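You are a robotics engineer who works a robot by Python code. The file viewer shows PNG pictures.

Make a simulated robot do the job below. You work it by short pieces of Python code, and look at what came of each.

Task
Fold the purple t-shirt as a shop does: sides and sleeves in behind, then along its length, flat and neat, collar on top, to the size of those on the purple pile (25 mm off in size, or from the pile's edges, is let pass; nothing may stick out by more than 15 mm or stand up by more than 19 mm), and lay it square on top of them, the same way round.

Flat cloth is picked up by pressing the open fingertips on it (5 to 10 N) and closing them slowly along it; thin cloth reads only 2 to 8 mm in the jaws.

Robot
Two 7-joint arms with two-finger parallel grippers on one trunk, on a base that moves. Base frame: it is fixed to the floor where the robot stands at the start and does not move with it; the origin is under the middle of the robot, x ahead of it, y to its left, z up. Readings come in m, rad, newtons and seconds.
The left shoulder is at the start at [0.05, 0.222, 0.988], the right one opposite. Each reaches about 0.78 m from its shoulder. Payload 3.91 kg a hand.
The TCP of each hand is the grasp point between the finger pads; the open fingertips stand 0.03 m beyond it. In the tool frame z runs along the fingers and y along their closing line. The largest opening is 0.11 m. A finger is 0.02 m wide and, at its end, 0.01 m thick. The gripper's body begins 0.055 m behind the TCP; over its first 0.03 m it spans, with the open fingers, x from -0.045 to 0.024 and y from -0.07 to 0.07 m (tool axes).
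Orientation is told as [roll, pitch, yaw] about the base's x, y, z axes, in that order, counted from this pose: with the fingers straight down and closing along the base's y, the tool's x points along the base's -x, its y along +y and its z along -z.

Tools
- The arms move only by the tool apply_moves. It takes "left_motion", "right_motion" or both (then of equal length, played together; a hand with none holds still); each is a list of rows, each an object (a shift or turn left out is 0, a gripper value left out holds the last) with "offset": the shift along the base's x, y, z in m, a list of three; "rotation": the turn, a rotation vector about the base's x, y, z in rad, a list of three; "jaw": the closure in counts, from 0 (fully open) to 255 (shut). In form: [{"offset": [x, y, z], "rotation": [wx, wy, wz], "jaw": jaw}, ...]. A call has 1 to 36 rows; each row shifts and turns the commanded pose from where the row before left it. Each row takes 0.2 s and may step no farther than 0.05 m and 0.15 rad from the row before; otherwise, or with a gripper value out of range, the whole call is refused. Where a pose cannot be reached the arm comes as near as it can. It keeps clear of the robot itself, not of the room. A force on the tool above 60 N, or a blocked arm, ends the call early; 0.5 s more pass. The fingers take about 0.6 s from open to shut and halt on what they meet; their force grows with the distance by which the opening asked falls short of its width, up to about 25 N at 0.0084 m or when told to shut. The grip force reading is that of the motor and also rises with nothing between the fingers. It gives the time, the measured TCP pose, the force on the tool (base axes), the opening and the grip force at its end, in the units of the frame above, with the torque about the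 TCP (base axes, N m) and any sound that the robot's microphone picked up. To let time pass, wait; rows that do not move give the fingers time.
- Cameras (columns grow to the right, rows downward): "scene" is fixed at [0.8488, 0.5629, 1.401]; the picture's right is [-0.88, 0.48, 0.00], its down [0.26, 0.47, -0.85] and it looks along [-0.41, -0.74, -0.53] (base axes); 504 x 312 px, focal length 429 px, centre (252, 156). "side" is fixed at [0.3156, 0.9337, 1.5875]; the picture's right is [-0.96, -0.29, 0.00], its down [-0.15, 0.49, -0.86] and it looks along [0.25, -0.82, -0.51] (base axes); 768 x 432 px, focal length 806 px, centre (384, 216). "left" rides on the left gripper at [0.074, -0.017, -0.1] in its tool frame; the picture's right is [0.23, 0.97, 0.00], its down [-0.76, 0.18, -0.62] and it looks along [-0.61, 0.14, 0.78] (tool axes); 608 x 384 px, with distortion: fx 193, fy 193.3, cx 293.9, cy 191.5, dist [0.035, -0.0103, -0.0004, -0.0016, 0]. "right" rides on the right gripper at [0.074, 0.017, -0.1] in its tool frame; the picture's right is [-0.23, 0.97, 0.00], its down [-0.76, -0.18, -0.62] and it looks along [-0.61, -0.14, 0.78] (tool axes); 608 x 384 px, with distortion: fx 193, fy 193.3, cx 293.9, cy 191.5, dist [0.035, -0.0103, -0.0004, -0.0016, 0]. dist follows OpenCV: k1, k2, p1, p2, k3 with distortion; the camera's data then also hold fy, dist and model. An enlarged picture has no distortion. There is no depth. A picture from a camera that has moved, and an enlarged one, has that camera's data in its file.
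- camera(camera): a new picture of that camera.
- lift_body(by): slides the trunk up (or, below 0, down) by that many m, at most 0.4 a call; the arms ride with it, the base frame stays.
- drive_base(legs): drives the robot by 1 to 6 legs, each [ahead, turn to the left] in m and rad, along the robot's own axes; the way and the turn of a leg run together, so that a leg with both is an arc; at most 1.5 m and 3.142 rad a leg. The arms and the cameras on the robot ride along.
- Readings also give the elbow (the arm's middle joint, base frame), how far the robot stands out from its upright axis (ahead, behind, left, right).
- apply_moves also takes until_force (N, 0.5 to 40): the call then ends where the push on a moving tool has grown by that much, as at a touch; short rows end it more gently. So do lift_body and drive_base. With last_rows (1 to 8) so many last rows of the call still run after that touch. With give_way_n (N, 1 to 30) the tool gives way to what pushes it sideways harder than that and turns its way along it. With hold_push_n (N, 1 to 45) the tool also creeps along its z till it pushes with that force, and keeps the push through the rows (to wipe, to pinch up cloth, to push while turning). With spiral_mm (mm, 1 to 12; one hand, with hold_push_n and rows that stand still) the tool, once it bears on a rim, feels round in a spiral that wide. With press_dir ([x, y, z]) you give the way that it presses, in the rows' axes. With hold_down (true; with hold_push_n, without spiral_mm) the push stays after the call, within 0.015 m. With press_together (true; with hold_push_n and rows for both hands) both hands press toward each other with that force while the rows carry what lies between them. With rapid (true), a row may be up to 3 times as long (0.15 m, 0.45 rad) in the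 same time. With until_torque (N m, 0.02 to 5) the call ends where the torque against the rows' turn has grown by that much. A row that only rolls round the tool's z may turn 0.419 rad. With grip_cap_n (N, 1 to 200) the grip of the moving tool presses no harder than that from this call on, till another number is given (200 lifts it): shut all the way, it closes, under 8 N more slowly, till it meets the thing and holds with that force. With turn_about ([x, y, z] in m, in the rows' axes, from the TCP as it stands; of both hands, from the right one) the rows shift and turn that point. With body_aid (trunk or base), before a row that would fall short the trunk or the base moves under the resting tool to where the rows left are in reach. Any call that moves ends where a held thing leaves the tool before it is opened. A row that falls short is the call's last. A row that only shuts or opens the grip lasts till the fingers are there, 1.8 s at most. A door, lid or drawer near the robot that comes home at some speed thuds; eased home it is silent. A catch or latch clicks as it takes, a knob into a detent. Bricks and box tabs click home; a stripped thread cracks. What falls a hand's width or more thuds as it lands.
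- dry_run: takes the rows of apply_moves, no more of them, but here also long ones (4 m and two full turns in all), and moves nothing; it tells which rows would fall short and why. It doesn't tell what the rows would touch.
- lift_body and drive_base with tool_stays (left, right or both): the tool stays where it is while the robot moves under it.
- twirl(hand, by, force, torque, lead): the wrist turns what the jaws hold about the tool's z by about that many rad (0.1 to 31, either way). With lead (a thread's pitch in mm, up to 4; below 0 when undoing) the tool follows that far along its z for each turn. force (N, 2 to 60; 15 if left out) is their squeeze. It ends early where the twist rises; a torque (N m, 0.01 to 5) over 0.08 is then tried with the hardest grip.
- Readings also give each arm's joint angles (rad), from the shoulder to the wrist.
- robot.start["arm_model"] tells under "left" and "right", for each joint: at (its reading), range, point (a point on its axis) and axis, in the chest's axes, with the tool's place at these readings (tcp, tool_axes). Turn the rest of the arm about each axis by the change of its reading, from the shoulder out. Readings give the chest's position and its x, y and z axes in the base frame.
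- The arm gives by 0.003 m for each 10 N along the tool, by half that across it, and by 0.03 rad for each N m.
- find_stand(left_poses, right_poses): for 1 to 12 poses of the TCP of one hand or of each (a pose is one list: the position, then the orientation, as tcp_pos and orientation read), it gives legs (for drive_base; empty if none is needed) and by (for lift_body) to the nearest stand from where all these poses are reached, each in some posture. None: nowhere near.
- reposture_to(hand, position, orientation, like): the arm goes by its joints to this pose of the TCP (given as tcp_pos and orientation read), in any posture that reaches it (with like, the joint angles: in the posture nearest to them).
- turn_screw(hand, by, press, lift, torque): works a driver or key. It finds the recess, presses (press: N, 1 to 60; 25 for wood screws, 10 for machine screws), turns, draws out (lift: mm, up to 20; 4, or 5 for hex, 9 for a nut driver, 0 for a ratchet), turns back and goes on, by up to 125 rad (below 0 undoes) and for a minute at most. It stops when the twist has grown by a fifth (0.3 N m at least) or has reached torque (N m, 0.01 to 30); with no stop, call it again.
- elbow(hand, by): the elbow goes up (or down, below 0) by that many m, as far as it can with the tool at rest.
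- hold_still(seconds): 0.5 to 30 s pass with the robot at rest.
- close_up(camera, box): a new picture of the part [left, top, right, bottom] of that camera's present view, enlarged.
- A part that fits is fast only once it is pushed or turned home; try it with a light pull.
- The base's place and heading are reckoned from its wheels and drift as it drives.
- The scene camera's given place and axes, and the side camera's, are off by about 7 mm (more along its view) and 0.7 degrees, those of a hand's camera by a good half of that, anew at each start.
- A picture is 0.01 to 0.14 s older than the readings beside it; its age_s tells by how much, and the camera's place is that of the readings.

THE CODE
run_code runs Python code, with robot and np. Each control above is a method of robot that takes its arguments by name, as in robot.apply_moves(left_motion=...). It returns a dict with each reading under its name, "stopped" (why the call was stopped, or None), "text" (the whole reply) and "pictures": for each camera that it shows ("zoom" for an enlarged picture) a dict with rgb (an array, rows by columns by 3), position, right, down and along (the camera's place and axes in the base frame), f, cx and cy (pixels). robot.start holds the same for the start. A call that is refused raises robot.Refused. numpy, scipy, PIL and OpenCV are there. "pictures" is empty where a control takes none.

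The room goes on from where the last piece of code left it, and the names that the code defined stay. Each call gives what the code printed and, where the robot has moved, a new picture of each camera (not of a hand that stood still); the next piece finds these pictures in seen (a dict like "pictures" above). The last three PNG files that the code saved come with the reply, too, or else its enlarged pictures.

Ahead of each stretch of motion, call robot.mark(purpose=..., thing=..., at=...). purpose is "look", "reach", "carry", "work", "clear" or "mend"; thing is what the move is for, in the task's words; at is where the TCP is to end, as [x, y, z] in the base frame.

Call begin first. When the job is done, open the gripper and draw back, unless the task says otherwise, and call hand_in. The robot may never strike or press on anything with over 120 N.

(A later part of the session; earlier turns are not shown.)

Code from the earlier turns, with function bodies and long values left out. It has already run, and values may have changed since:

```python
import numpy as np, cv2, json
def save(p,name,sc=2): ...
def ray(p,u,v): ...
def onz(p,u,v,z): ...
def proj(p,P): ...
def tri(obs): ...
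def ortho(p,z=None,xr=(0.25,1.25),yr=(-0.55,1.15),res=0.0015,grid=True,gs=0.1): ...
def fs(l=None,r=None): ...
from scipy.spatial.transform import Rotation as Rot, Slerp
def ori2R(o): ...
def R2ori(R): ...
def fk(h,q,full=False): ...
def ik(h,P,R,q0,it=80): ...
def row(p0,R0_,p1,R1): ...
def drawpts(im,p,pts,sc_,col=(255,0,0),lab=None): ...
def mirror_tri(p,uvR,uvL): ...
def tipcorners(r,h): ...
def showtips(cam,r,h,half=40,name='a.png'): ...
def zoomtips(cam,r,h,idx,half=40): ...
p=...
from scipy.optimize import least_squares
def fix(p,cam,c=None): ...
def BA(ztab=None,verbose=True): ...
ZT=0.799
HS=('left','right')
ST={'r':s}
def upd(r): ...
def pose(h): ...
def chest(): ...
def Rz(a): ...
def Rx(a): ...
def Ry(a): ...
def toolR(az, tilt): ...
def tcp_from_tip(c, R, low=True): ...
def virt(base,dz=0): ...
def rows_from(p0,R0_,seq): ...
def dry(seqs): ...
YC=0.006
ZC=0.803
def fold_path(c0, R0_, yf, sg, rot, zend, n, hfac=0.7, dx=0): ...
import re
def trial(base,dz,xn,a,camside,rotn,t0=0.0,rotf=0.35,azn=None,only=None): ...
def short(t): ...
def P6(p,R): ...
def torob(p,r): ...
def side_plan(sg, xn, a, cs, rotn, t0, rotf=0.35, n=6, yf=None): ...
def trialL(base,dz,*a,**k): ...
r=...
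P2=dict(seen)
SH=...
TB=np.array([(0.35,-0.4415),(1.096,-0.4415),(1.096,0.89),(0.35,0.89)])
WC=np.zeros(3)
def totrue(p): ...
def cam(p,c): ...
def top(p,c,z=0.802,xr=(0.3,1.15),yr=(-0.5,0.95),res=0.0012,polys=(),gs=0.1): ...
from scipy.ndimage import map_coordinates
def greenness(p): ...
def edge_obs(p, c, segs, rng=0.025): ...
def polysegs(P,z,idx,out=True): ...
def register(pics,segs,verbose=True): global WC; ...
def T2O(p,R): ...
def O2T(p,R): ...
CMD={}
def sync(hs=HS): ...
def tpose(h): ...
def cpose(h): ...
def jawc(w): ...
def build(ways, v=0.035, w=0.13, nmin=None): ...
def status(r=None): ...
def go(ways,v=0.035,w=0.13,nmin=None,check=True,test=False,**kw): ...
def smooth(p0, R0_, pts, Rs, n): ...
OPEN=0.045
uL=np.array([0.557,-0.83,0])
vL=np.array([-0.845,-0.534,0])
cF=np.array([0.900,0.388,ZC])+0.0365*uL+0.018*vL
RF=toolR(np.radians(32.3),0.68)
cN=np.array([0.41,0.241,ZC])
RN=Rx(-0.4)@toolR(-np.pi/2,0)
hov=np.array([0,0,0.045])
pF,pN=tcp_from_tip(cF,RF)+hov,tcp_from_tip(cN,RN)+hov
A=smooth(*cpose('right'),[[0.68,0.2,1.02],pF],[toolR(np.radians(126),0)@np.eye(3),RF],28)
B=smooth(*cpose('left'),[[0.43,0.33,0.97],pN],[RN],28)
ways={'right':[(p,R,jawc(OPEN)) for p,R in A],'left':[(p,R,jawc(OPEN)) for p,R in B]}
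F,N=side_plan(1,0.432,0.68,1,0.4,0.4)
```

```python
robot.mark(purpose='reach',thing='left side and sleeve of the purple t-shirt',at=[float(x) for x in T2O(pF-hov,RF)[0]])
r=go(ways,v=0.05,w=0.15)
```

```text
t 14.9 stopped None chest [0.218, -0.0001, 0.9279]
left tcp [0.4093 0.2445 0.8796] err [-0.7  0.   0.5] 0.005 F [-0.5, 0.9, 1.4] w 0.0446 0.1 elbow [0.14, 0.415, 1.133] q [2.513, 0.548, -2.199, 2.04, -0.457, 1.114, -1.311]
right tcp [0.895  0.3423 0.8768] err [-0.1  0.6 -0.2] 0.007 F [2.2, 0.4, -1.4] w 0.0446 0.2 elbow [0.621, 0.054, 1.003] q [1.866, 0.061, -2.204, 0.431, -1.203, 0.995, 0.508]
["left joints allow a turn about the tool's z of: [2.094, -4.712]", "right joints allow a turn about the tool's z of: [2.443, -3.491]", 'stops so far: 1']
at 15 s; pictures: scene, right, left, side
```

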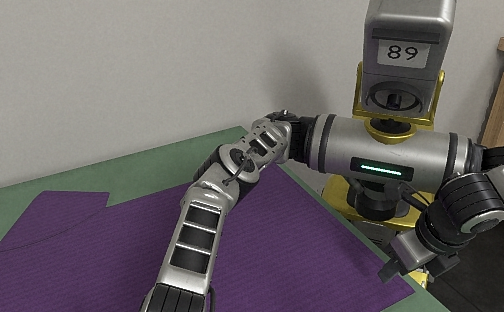

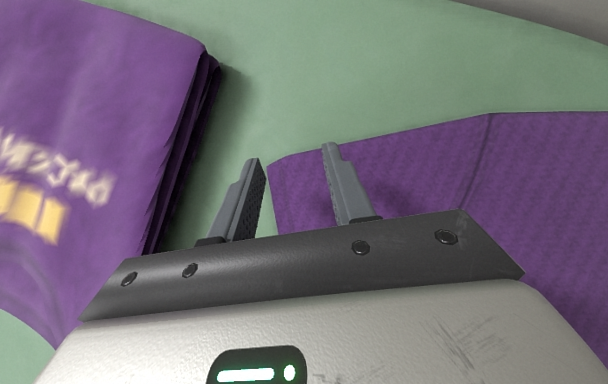

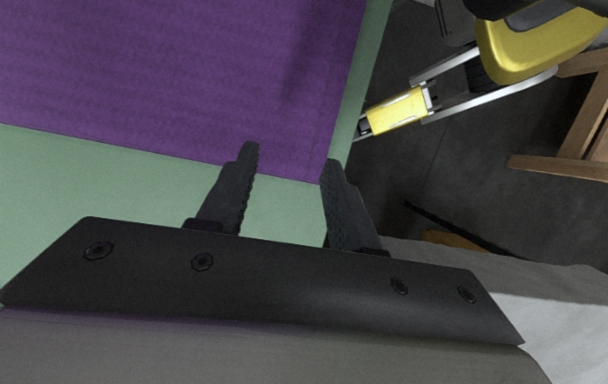

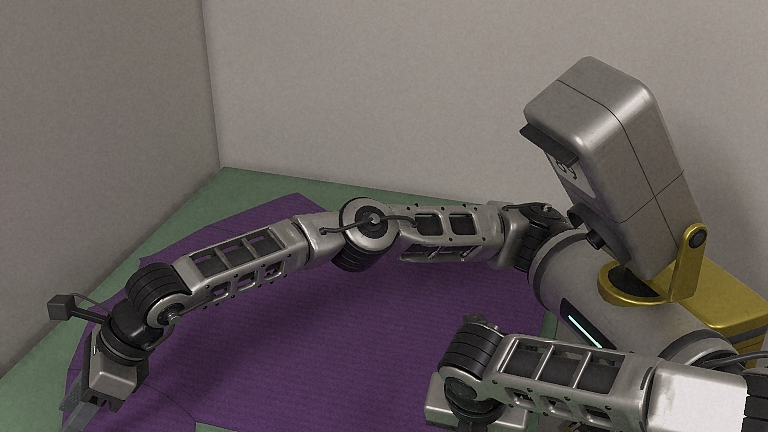

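```python
P3=dict(seen)
def feet(c,R,w):
    y=R[:,1]*[1,1,0];y=y/np.linalg.norm(y);x=np.array([-y[1],y[0],0]);hw=0.01 if abs(R[2,0])<0.08 else 0.003
    return [np.array([(c+sy*y*(w/2+t)+x*sx*hw)[:2] for t,sx in((0,-1),(0.01,-1),(0.01,1),(0,1))]) for sy in(-1,1)]
a=top(P3['right'],'right',xr=(0.78,1.08),yr=(0.2,0.55),res=0.0005,polys=[SH]+feet(cF,RF,OPEN),gs=0.05)
b=top(P3['left'],'left',xr=(0.3,0.6),yr=(0.05,0.4),res=0.0005,polys=[SH]+feet(cN,RN,OPEN),gs=0.05)
save(np.hstack([a,b]),'a.png',1)
p=dict(P3['left']);p['rgb']=np.clip((p['rgb']/255.)**0.6*255,0,255).astype(np.uint8)
save(top(p,'left',z=0.0,xr=(-1.2,0.8),yr=(-0.5,1.6),res=0.002,gs=0.2),'b.png',1)
save(p,'c.png',2)
```

```text
Traceback (most recent call last):
  File "code31", line 8, in <module>
    save(np.hstack([a,b]),'a.png',1)
         ~~~~~~~~~^^^^^^^
ValueError: all the input array dimensions except for the concatenation axis must match exactly, but along dimension 0, the array at index 0 has size 601 and the array at index 1 has size 600
at 15 s; pictures: none, as the robot has not moved
```

```python
def hcat(*ims):
    H=max(i.shape[0] for i in ims);return np.hstack([np.pad(i,((0,H-i.shape[0]),(0,0),(0,0))) for i in ims])
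def vcat(*ims):
    W=max(i.shape[1] for i in ims);return np.vstack([np.pad(i,((0,0),(0,W-i.shape[1]),(0,0))) for i in ims])
save(hcat(a,b),'a.png',1)
def gam(p,g=0.6):
    p=dict(p);p['rgb']=np.clip((p['rgb']/255.)**g*255,0,255).astype(np.uint8);return p
p=gam(P3['left'])
save(top(p,'left',z=0.0,xr=(-1.2,0.8),yr=(-0.5,1.6),res=0.002,gs=0.2),'b.png',1)
save(p,'c.png',2)
```

```text
at 15 s; pictures: a.png, b.png, c.png
```

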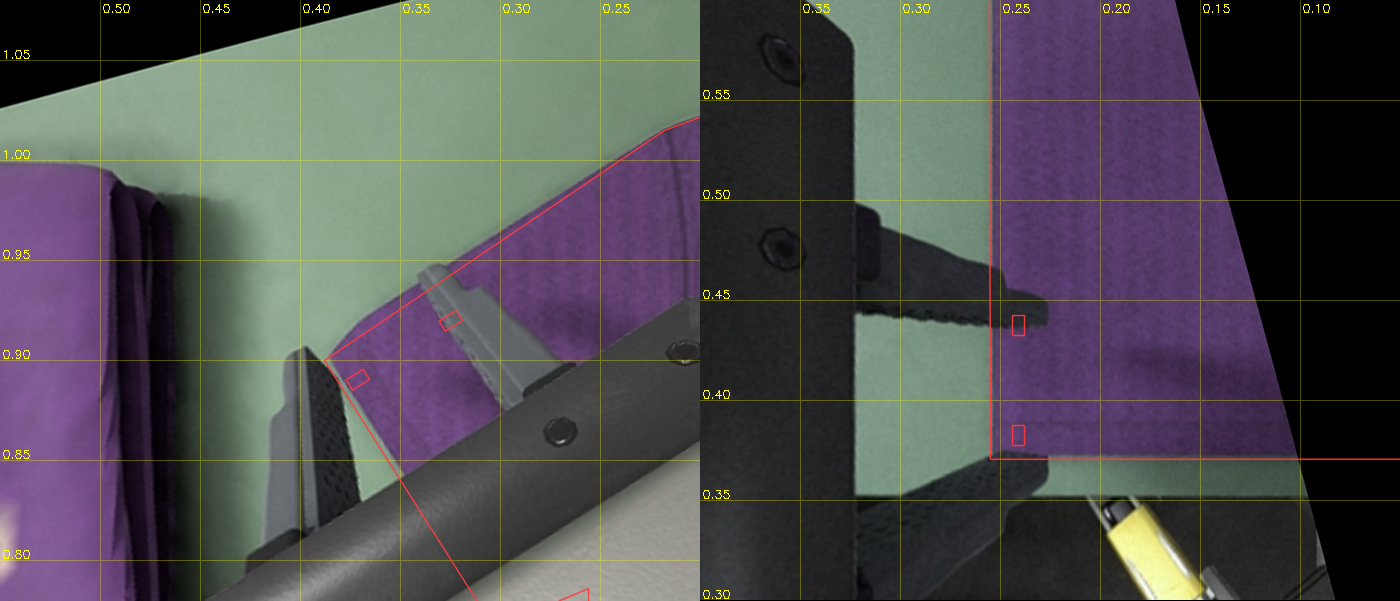

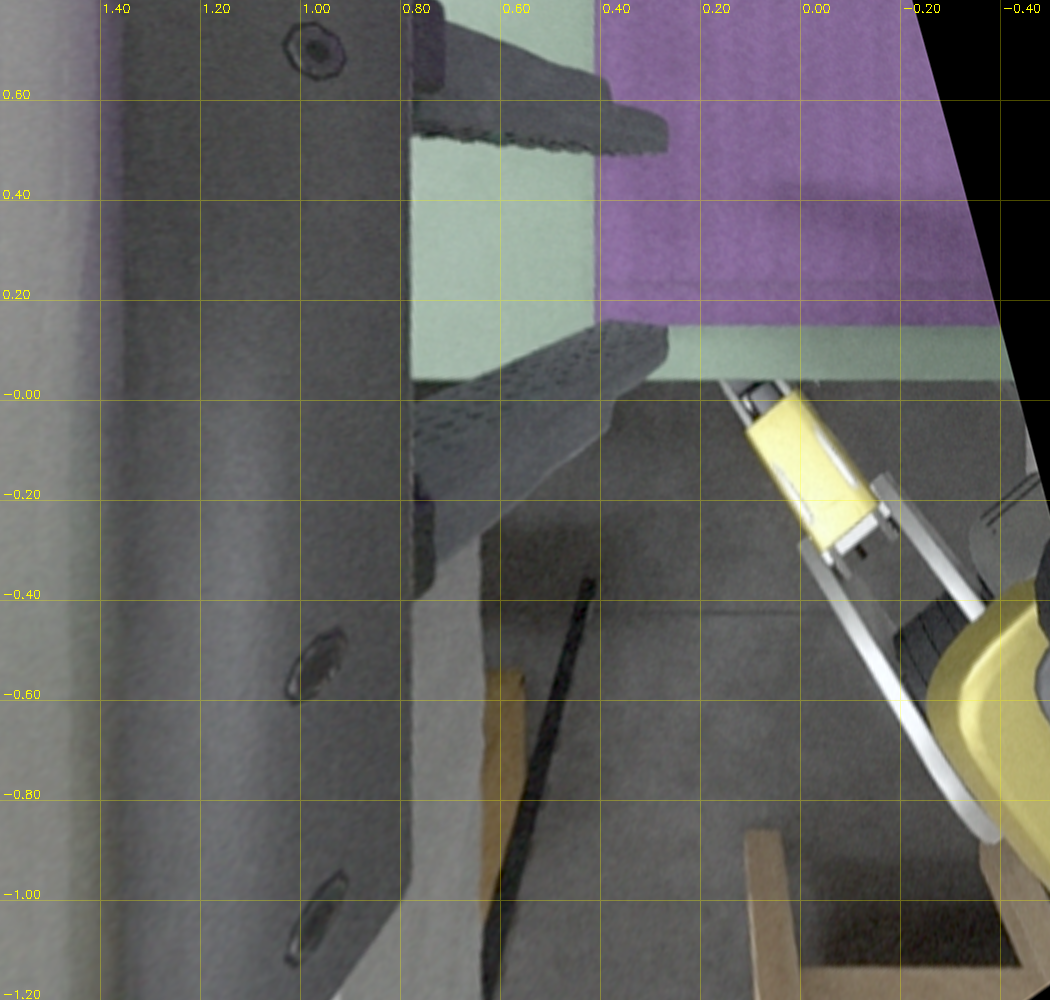

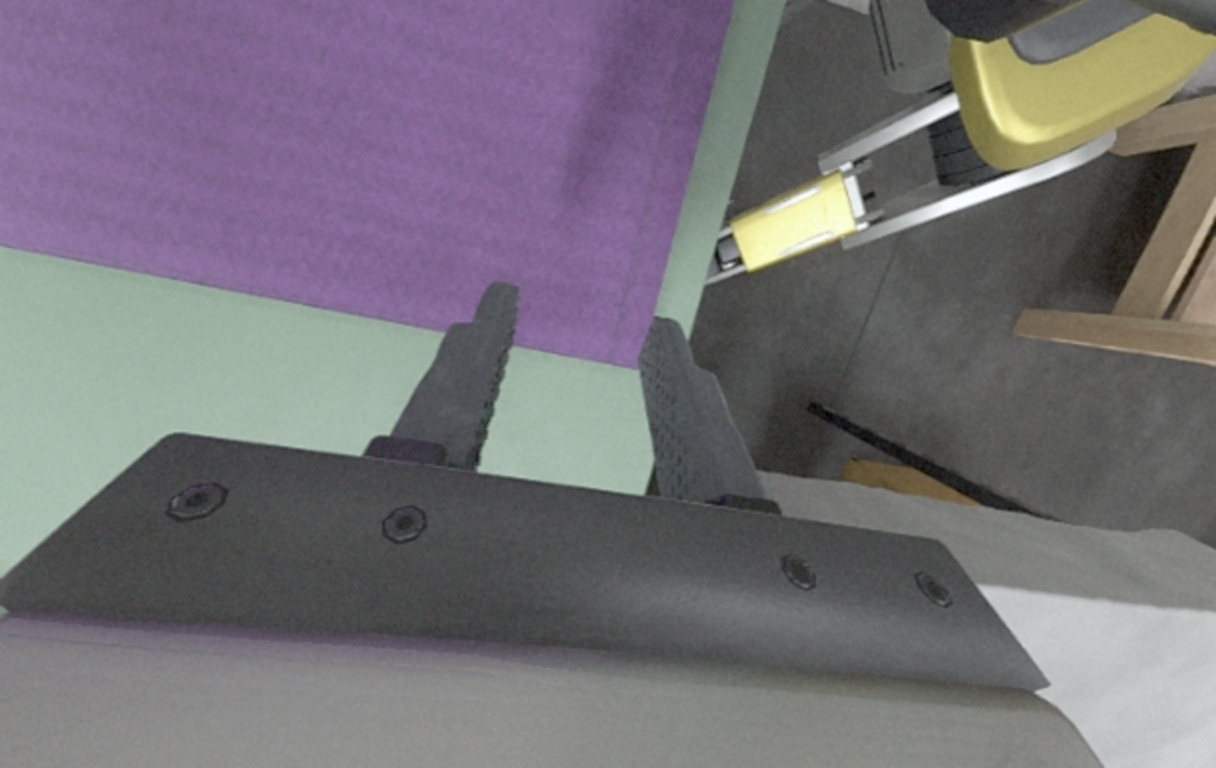

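```python
cF=cF+0.002*uL
def pinch(spec,w0=OPEN,push=7,nstill=6,nclose=8,z0=0.006):
    # spec: hand -> (tip point, R, shift while closing)
    ways={h:[(tcp_from_tip(c,R)+[0,0,z0],R)] for h,(c,R,d) in spec.items()}
    r=go(ways,v=0.02)
    if r is None or r['stopped']: return r
    rows={}
    for h,(c,R,d) in spec.items():
        d=Rz(-WC[2])@np.array(d,float);j0=jawc(w0)
        rows[h+'_motion']=[{'offset':[0,0,0]} for _ in range(nstill)]+[{'offset':[float(x) for x in d/nclose],'jaw':int(round(j0+(255-j0)*(i+1)/nclose))} for i in range(nclose)]+[{'offset':[0,0,0]}]*2
    r=upd(robot.apply_moves(**rows,hold_push_n=push,press_dir=[0,0,-1]));sync(list(spec));status()
    for h,(c,R,d) in spec.items():
        p,Rm=tpose(h);print(h,'tip',np.round(p+Rm@(R.T@(c-tcp_from_tip(c,R))),4))
    return r
robot.mark(purpose='reach',thing='left side and sleeve of the purple t-shirt',at=[float(x) for x in T2O(tcp_from_tip(cF,RF),RF)[0]])
r=pinch({'right':(cF,RF,0.020*uL),'left':(cN,RN,[0.020,0,0])})
```

```text
t 15.7 stopped None chest [0.218, -0.0, 0.9282]
left tcp [0.4094 0.2446 0.8402] err [-0.6  0.1  0.1] 0.004 F [0.0, 0.5, 1.5] w 0.0446 0.0 elbow [0.154, 0.42, 1.125] q [2.454, 0.527, -2.255, 2.093, -0.517, 0.997, -1.325]
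right tcp [0.8961 0.3406 0.8379] err [-0.1  0.5 -0.1] 0.006 F [1.0, 0.9, -0.8] w 0.0446 0.1 elbow [0.631, 0.045, 0.995] q [1.838, 0.103, -2.239, 0.546, -1.246, 0.904, 0.597]
["left joints allow a turn about the tool's z of: [2.094, -4.712]", "right joints allow a turn about the tool's z of: [2.443, -3.491]", 'stops so far: 1']
t 19.0 stopped None chest [0.2172, -0.0004, 0.9282]
left tcp [0.4287 0.2442 0.8337] err [0. 0. 0.] 0.0 F [-3.2, -1.9, 5.6] w 0.0072 3.9 elbow [0.175, 0.42, 1.12] q [2.396, 0.478, -2.238, 2.023, -0.524, 0.995, -1.33]
right tcp [0.9063 0.3247 0.831 ] err [0. 0. 0.] 0.0 F [-1.5, 2.2, 6.8] w 0.0061 2.7 elbow [0.642, 0.027, 1.0] q [1.859, 0.175, -2.262, 0.654, -1.281, 0.841, 0.639]
["left joints allow a turn about the tool's z of: [2.094, -4.712]", "right joints allow a turn about the tool's z of: [2.443, -3.665]", 'stops so far: 1']
right tip [0.9166 0.3315 0.8022]
left tip [0.4287 0.2408 0.8026]
at 19 s; pictures: scene, right, left, side
```

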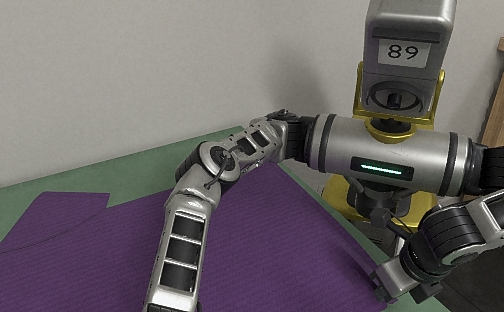

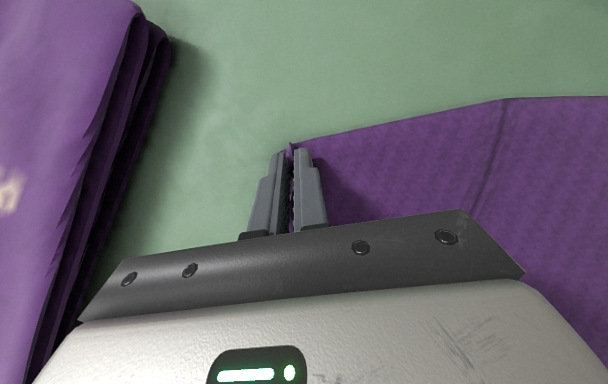

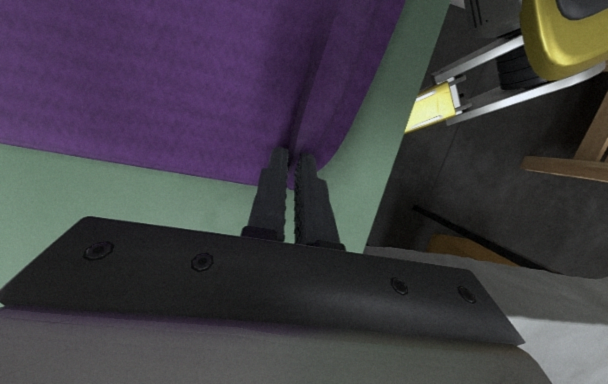

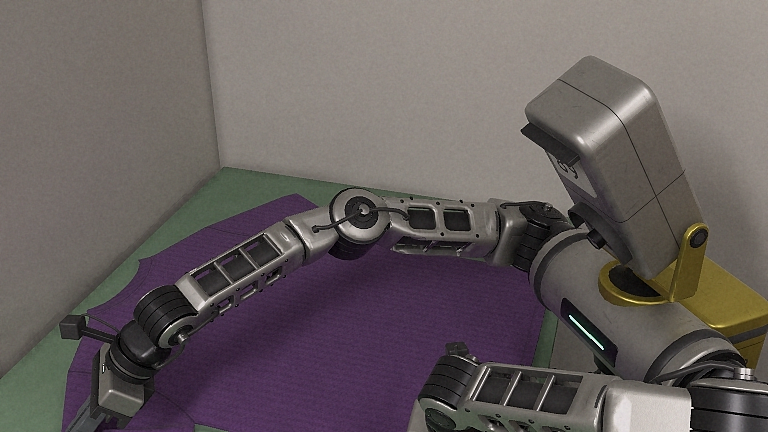

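```python
def zoom(c,box): return robot.close_up(camera=c,box=box)['pictures']['zoom']
a=zoom('left',[215,90,375,230]);b=zoom('right',[215,110,375,240]);c=zoom('scene',[310,220,460,312])
save(vcat(hcat(a['rgb'],b['rgb']),c['rgb']),'a.png',1.2)
```

```text
at 19 s; pictures: a.png
```

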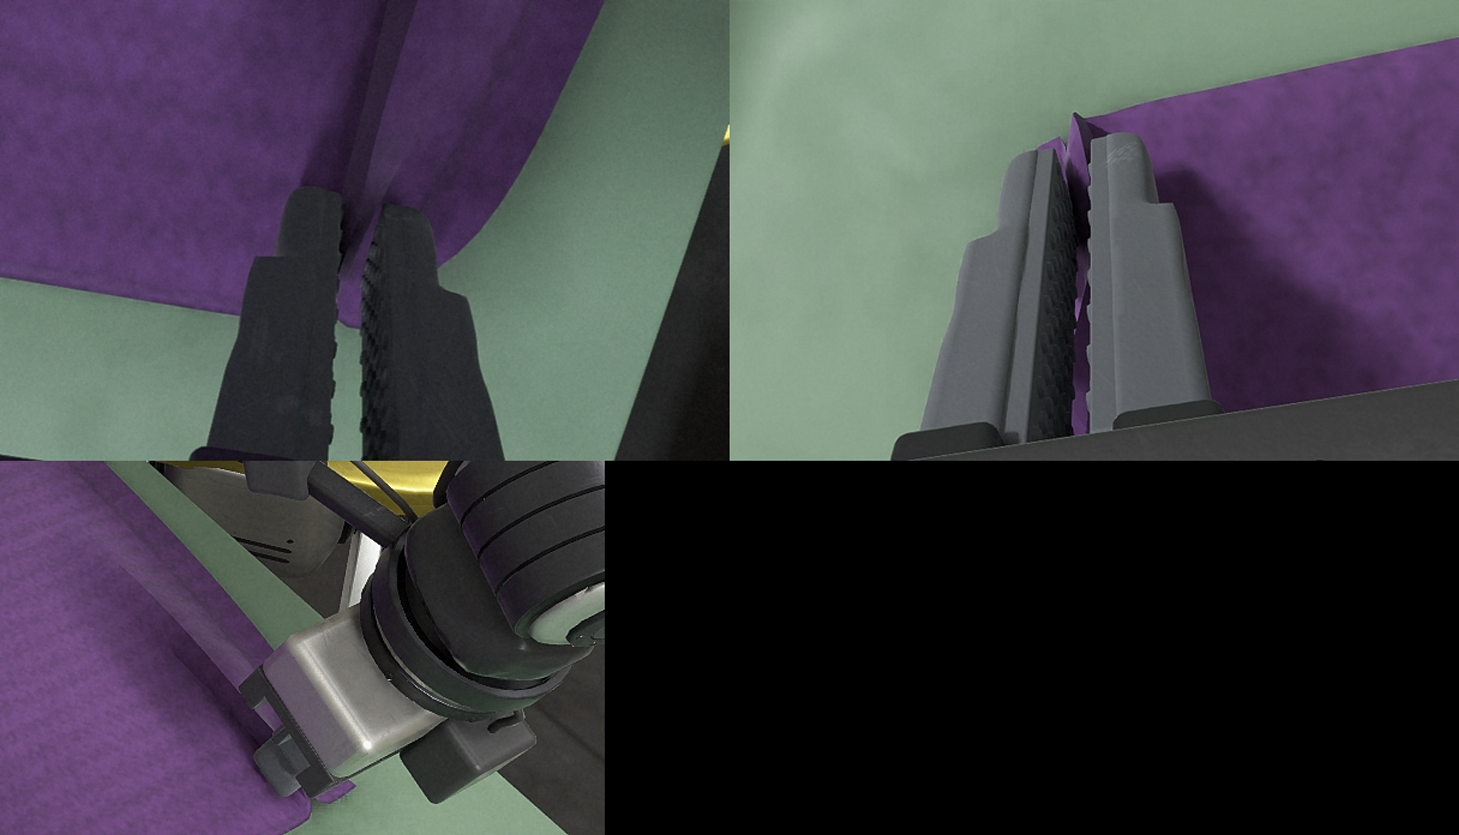

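```python
def tipoff(R): return R.T@(np.zeros(3)-tcp_from_tip(np.zeros(3),R))
TO={'right':tipoff(RF),'left':tipoff(RN)}
def tip(h): p,R=tpose(h); return p+R@TO[h]
def at_tip(h,c,R): return (np.array(c)-R@TO[h],R)
G0={h:(tip(h),tpose(h)[1]) for h in HS}
def arc(h,t,yf,sg,rot,zend,hfac):
    c0,R0_=G0[h];r_=abs(yf-c0[1]);a=np.pi*t
    c=np.array([c0[0],yf+sg*r_*np.cos(a),c0[2]+hfac*r_*np.sin(a)+(zend-c0[2])*t])
    return at_tip(h,c,Rx(sg*rot*t)@R0_)
YFL=YC+0.138
ts=np.linspace(0,0.55,12)[1:]
ways={'right':[arc('right',t,YFL,1,0.3,0.82,0.72) for t in ts],'left':[arc('left',t,YFL,1,0.4,0.82,0.72) for t in ts]}
robot.mark(purpose='work',thing='left side and sleeve of the purple t-shirt',at=[float(x) for x in T2O(*arc('right',1,YFL,1,0.3,0.82,0.72))[0]])
r=go(ways)
```

```text
t 22.1 stopped None chest [0.2182, -0.0002, 0.9274]
left tcp [0.43   0.1249 0.9082] err [ 1.3 -0.6 -3.9] 0.003 F [-0.9, 1.1, -1.5] w 0.0029 24.7 elbow [0.198, 0.313, 1.1891] q [2.674, 0.154, -1.97, 1.96, -0.365, 1.077, -1.0]
right tcp [0.9071 0.1018 0.9659] err [ 0.8 -1.5 -6.7] 0.015 F [0.6, 1.5, -0.3] w 0.0036 25.2 elbow [0.659, -0.221, 1.051] q [2.363, 0.962, -2.157, 1.449, -1.477, 0.997, 0.642]
["left joints allow a turn about the tool's z of: [2.618, -1.047]", "right joints allow a turn about the tool's z of: [2.443, -3.665]", 'stops so far: 1']
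at 22 s; pictures: scene, right, left, side
```

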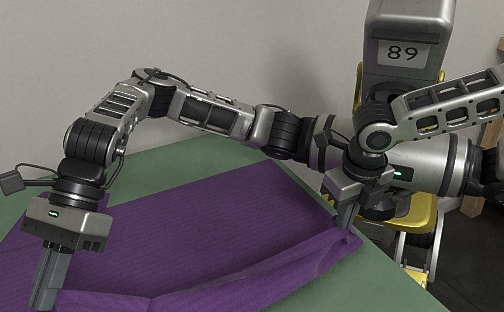

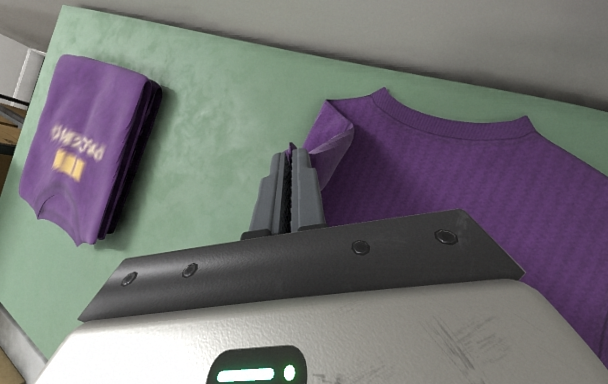

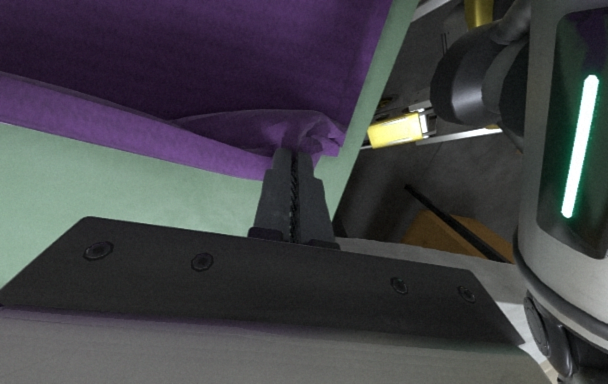

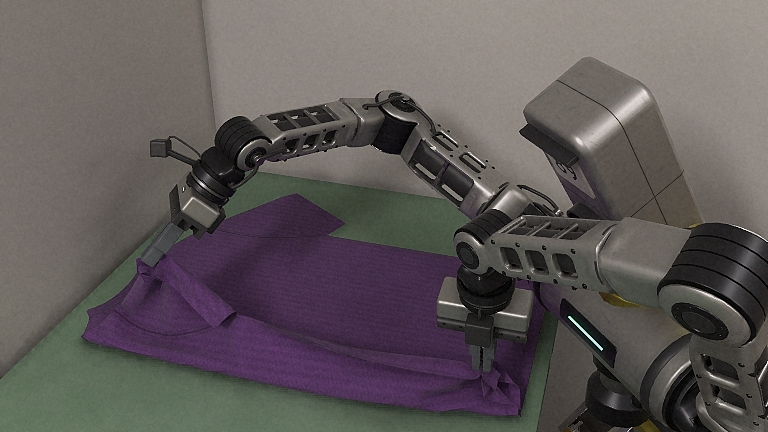

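```python
sync()
P4=dict(seen)
a=zoom('side',[60,230,300,400]);b=zoom('side',[330,300,560,430])
save(vcat(a['rgb'],b['rgb']),'a.png',1.5)
save(top(P4['side'],'side',xr=(0.3,1.15),yr=(-0.45,0.45),res=0.001,polys=[SH],gs=0.05),'b.png',1)
```

```text
at 23 s; pictures: a.png, b.png
```

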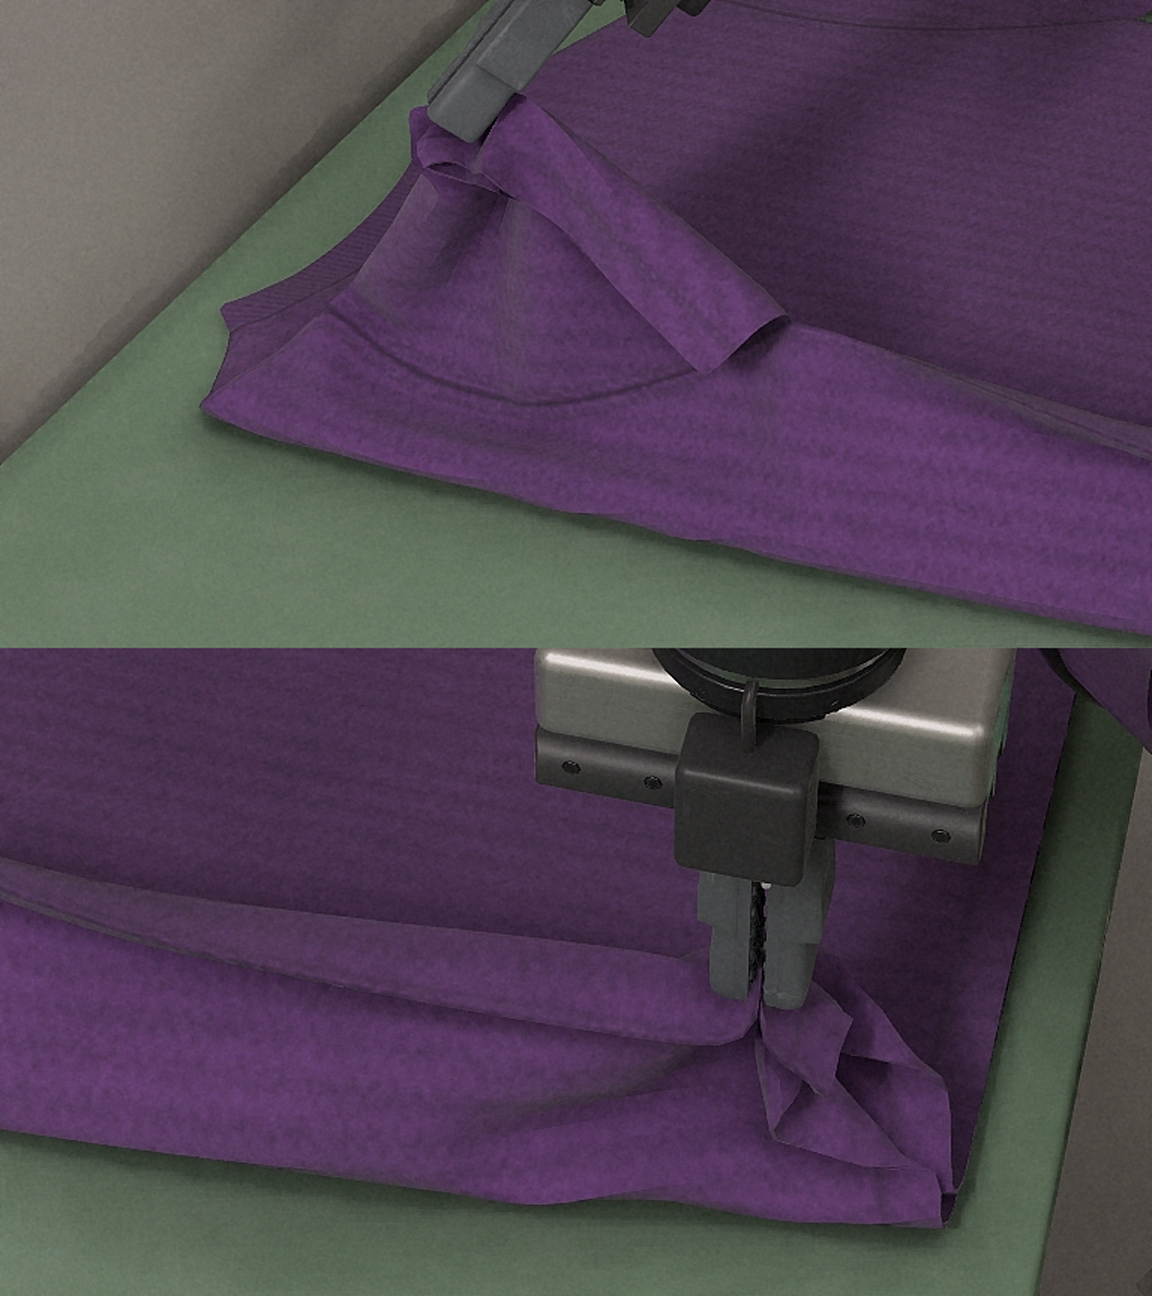

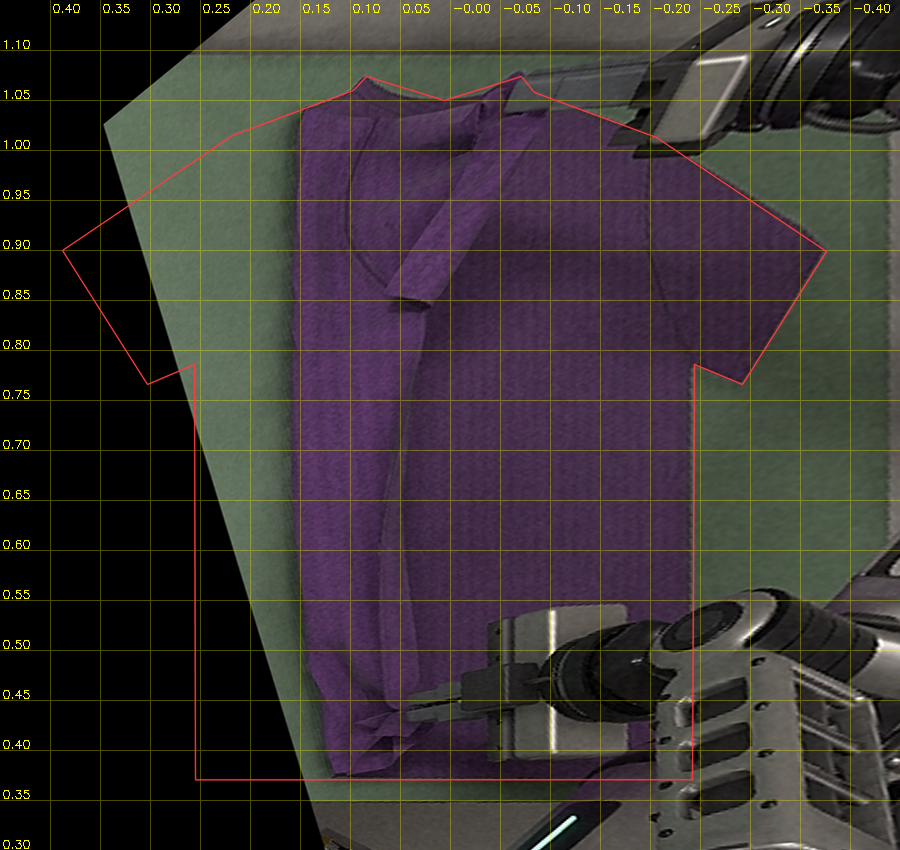

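```python
def bez(P,n,t0=0):
    out=[]
    for t in np.linspace(0,1,n+1)[1:]:
        Q=[np.array(p,float) for p in P]
        while len(Q)>1: Q=[a*(1-t)+b*t for a,b in zip(Q[:-1],Q[1:])]
        out.append(Q[0])
    return out
def tipway(h,ctrl,Rend,n,jaw=None):
    p,R=cpose(h);c0=p+R@TO[h];sl=Slerp([0,1],Rot.from_matrix([R,Rend]))
    return [(*at_tip(h,c,sl((i+1)/n).as_matrix()),jaw) for i,c in enumerate(bez([c0]+ctrl,n))]
RFe=Rx(0.3)@G0['right'][1];RNe=Rx(0.4)@G0['left'][1]
ways={'right':tipway('right',[[0.917,0.01,0.905],[0.917,-0.022,0.832]],RFe,10),'left':tipway('left',[[0.429,0.09,0.86],[0.427,0.074,0.826]],RNe,10)}
r=go(ways)
def look(name='a.png',polys=(),z=0.806,xr=(0.3,1.15),yr=(-0.45,0.45)):
    p=robot.camera(camera='side')['pictures']['side'];q=robot.camera(camera='scene')['pictures']['scene']
    save(hcat(top(p,'side',z,xr,yr,0.0011,polys,0.05),top(q,'scene',z,xr,yr,0.0011,polys,0.05)),name,1)
BOX=np.array([(0.37,YC-0.135),(1.074,YC-0.135),(1.074,YC+0.135),(0.37,YC+0.135)])
look(polys=[BOX])
```

```text
t 25.4 stopped None chest [0.2181, -0.0, 0.9281]
left tcp [0.4265 0.0652 0.8564] err [-0.5  0.1  0.4] 0.007 F [-0.6, 0.0, -1.1] w 0.0029 25.0 elbow [0.255, 0.262, 1.181] q [2.623, -0.101, -1.813, 1.962, -0.572, 1.021, -0.654]
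right tcp [ 0.9069 -0.0361  0.8577] err [0.2 0.8 0.2] 0.002 F [1.7, 0.7, -0.3] w 0.0036 25.1 elbow [0.614, -0.345, 0.933] q [2.328, 1.562, -2.171, 1.752, -1.628, 0.841, 0.449]
["left joints allow a turn about the tool's z of: [0.524, 0.0]", "right joints allow a turn about the tool's z of: [2.443, -3.316]", 'stops so far: 1']
at 26 s; pictures: scene, right, left, side, a.png
```

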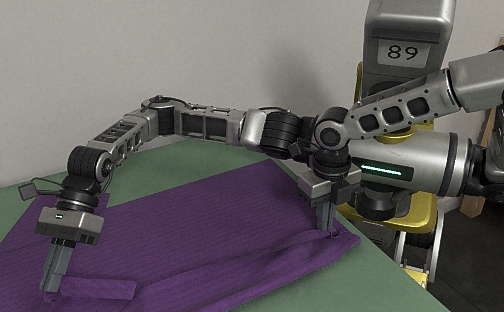

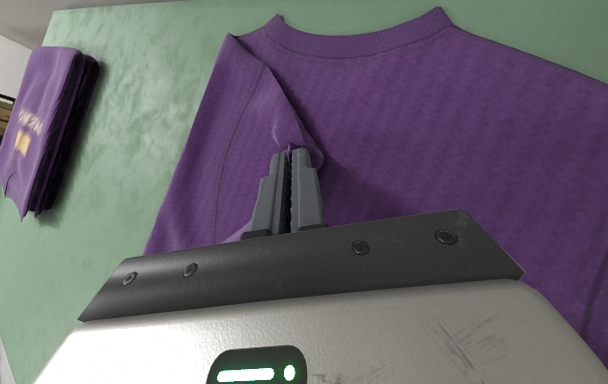

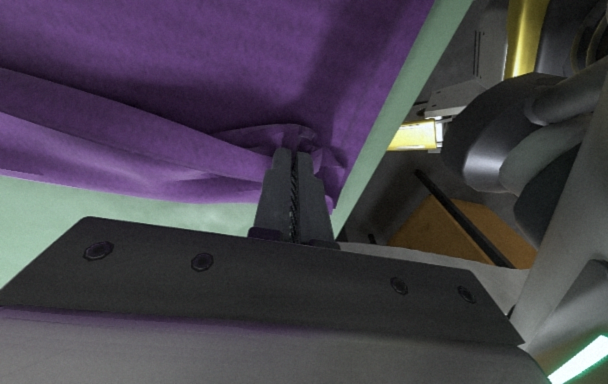

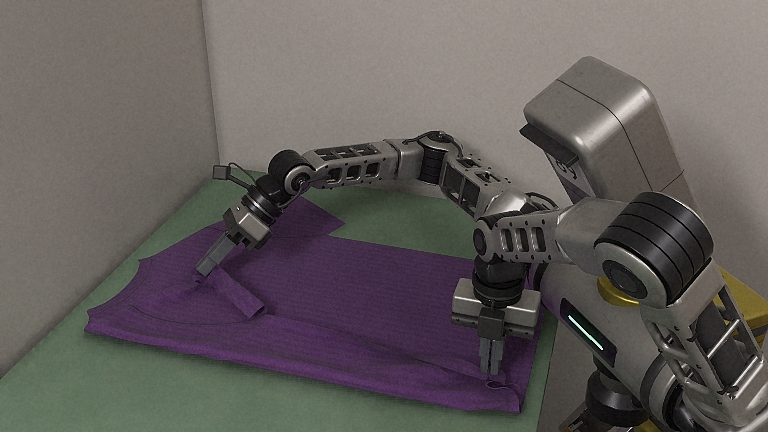

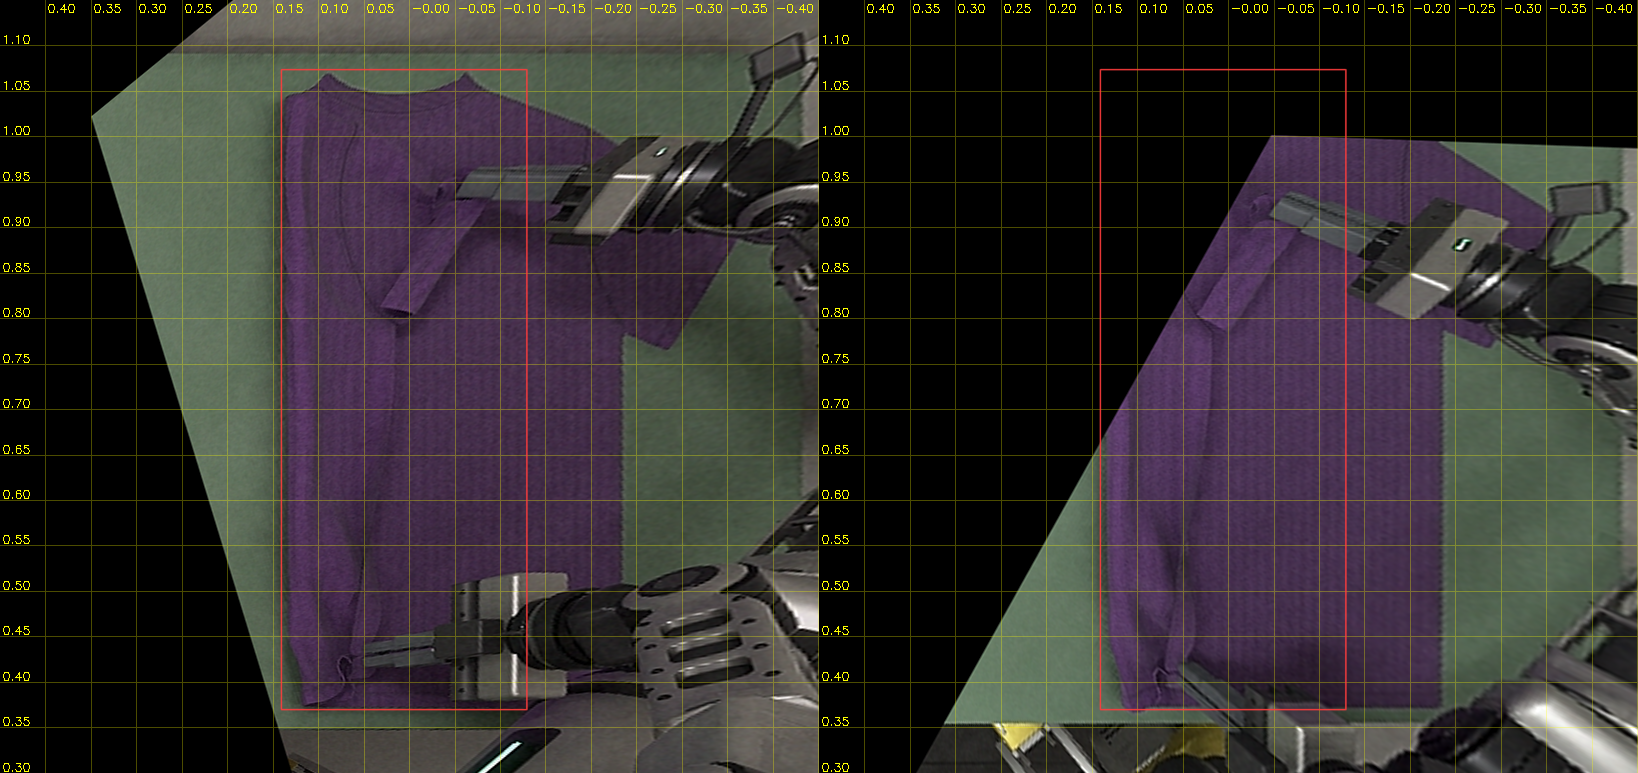

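```python
P5=dict(seen)
a=zoom('side',[150,230,310,330]);b=zoom('side',[400,335,560,425]);c=zoom('left',[190,90,390,230]);d=zoom('scene',[250,205,370,285])
save(vcat(hcat(a['rgb'],b['rgb']),hcat(c['rgb'],d['rgb'])),'a.png',1)
save(hcat(top(P5['right'],'right',0.808,(0.75,1.12),(-0.15,0.25),0.0006,[BOX],0.05),top(P5['left'],'left',0.808,(0.3,0.67),(-0.1,0.25),0.0006,[BOX],0.05)),'b.png',1)
```

```text
at 26 s; pictures: a.png, b.png
```

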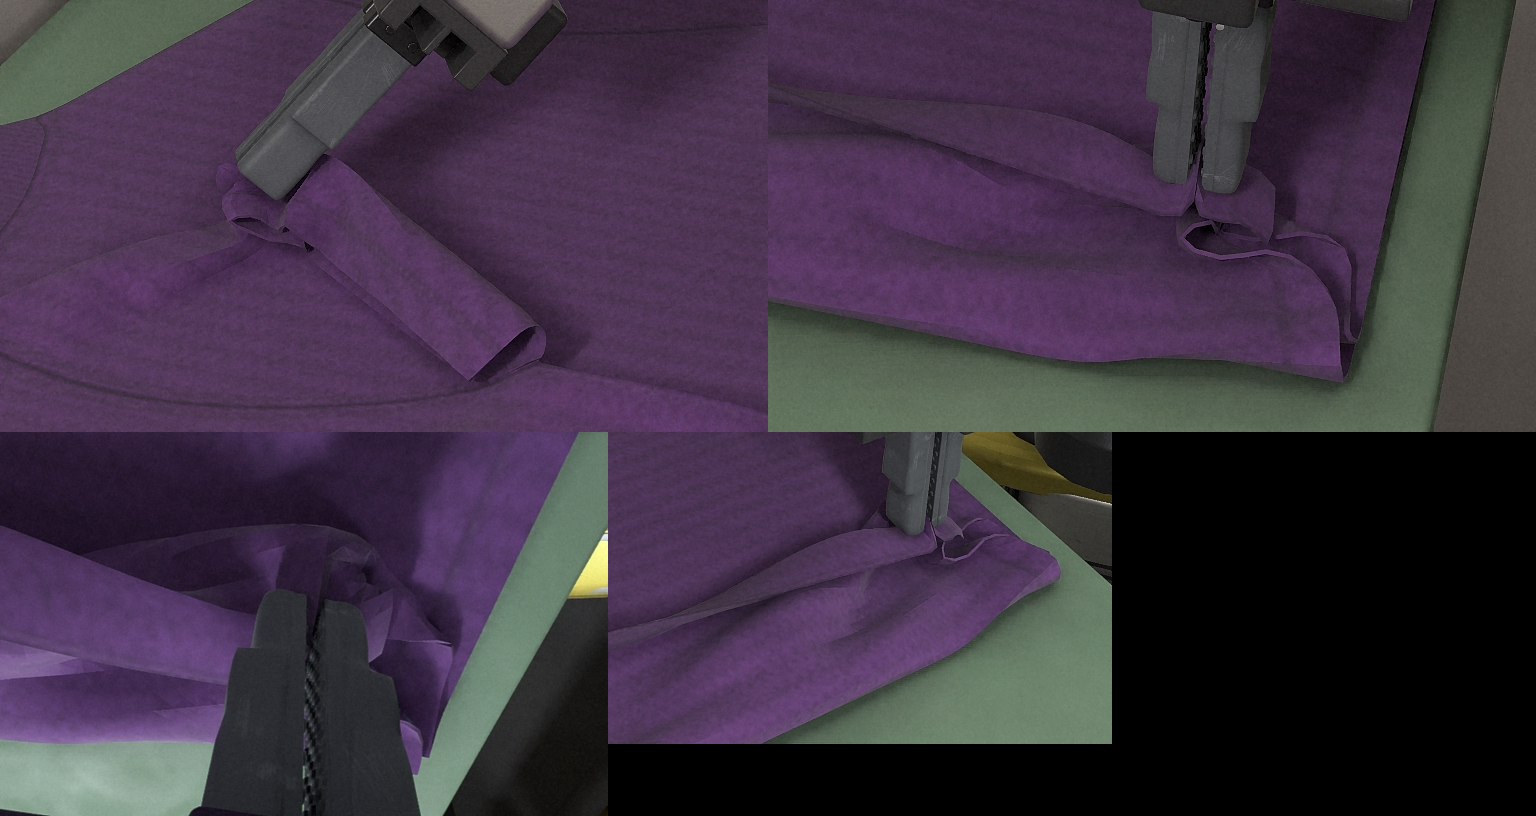

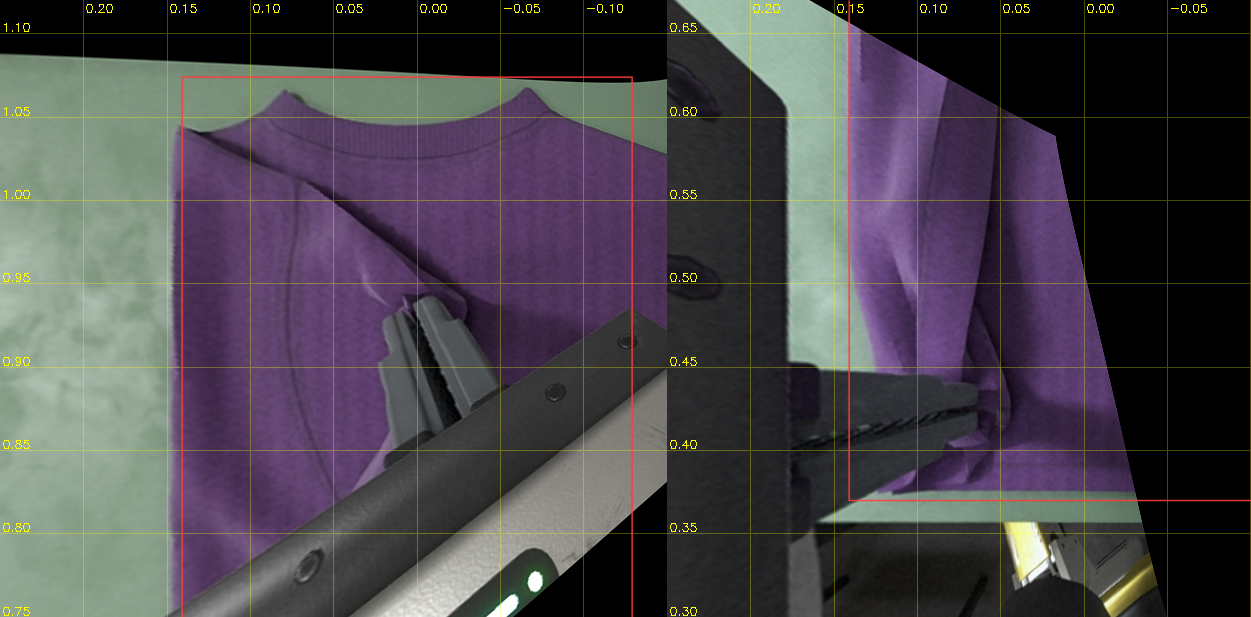

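```python
RFo=Rx(-0.3)@G0['right'][1]
pr,Rr_=cpose('right');pl,Rl_=cpose('left');cl=pl+Rl_@TO['left'];cr=pr+Rr_@TO['right']
W_r=[(*at_tip('right',cr-[0,0,0.003],Rr_),jawc(0.018)),(*at_tip('right',cr-[0,0,0.006],Rr_),jawc(0.018))]
W_l=[(*at_tip('left',cl-[0.005,0,0.002],Rl_),jawc(0.018)),(*at_tip('left',cl-[0.010,0,0.004],Rl_),jawc(0.03))]
sl=Slerp([0,1],Rot.from_matrix([Rr_,RFo]));n=9
for i in range(n):
    t=(i+1)/n
    W_r.append((*at_tip('right',cr+np.array([-0.03*t,-0.08*t,-0.006-0.004*t]),sl(t).as_matrix()),None))
    W_l.append((*at_tip('left',cl+np.array([-0.010,-0.045*t,-0.004-0.002*t]),Rx(-0.3*t)@Rl_),jawc(0.04)))
robot.mark(purpose='clear',thing='left side and sleeve of the purple t-shirt',at=[float(x) for x in T2O(*W_r[-1][:2])[0]])
r=go({'right':W_r,'left':W_l},nmin=[2,1]+[1]*n)
```

```text
t 28.4 stopped None chest [0.2181, 0.0, 0.9273]
left tcp [0.4174 0.0287 0.8524] err [ 0.4 -0.7  1.1] 0.004 F [0.2, -0.1, -1.6] w 0.04 0.1 elbow [0.273, 0.3101, 1.152] q [2.44, -0.016, -1.745, 2.035, -0.6, 0.845, -0.607]
right tcp [ 0.8774 -0.0998  0.8525] err [0.7 0.2 1. ] 0.006 F [2.6, 1.4, -1.7] w 0.0176 0.0 elbow [0.616, -0.342, 0.939] q [2.344, 1.541, -2.079, 1.854, -1.892, 1.414, 0.346]
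["left joints allow a turn about the tool's z of: [0.524, -1.047]", "right joints allow a turn about the tool's z of: [2.618, -3.316]", 'stops so far: 1']
at 28 s; pictures: scene, right, left, side
```

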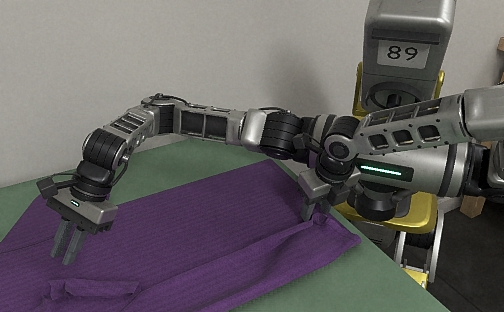

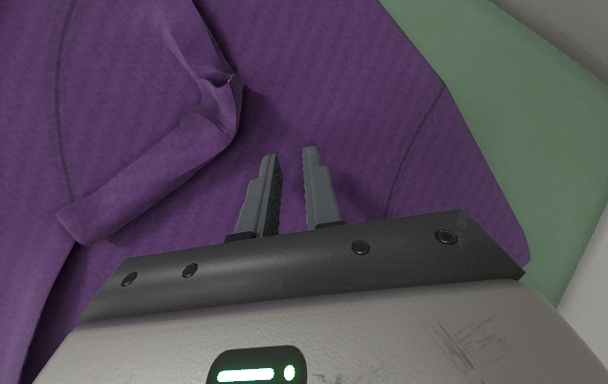

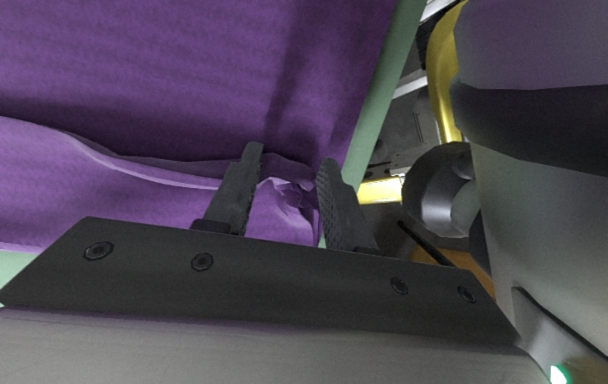

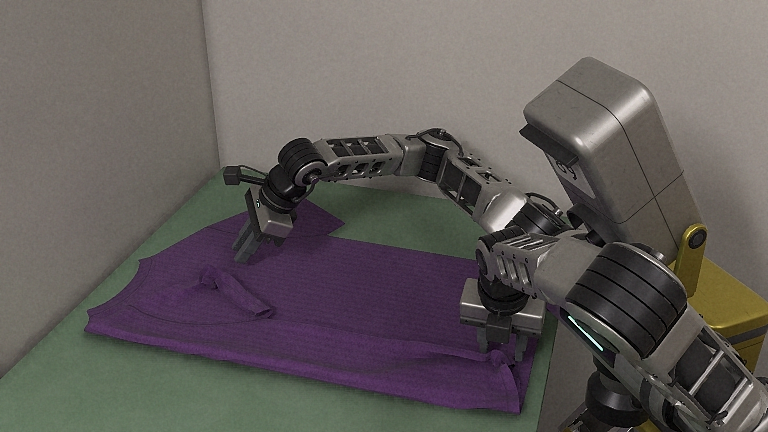

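```python
P6_=dict(seen)
a=zoom('side',[150,235,310,335]);b=zoom('side',[380,325,560,425]);c=zoom('left',[140,110,380,250]);d=zoom('right',[30,20,290,270]);e=zoom('scene',[240,190,370,285]);f=zoom('scene',[20,255,160,312])
save(vcat(hcat(a['rgb'],b['rgb']),hcat(c['rgb'],d['rgb']),hcat(e['rgb'],f['rgb'])),'a.png',1)
look('b.png',[BOX],z=0.812)
```

```text
at 28 s; pictures: a.png, b.png
```

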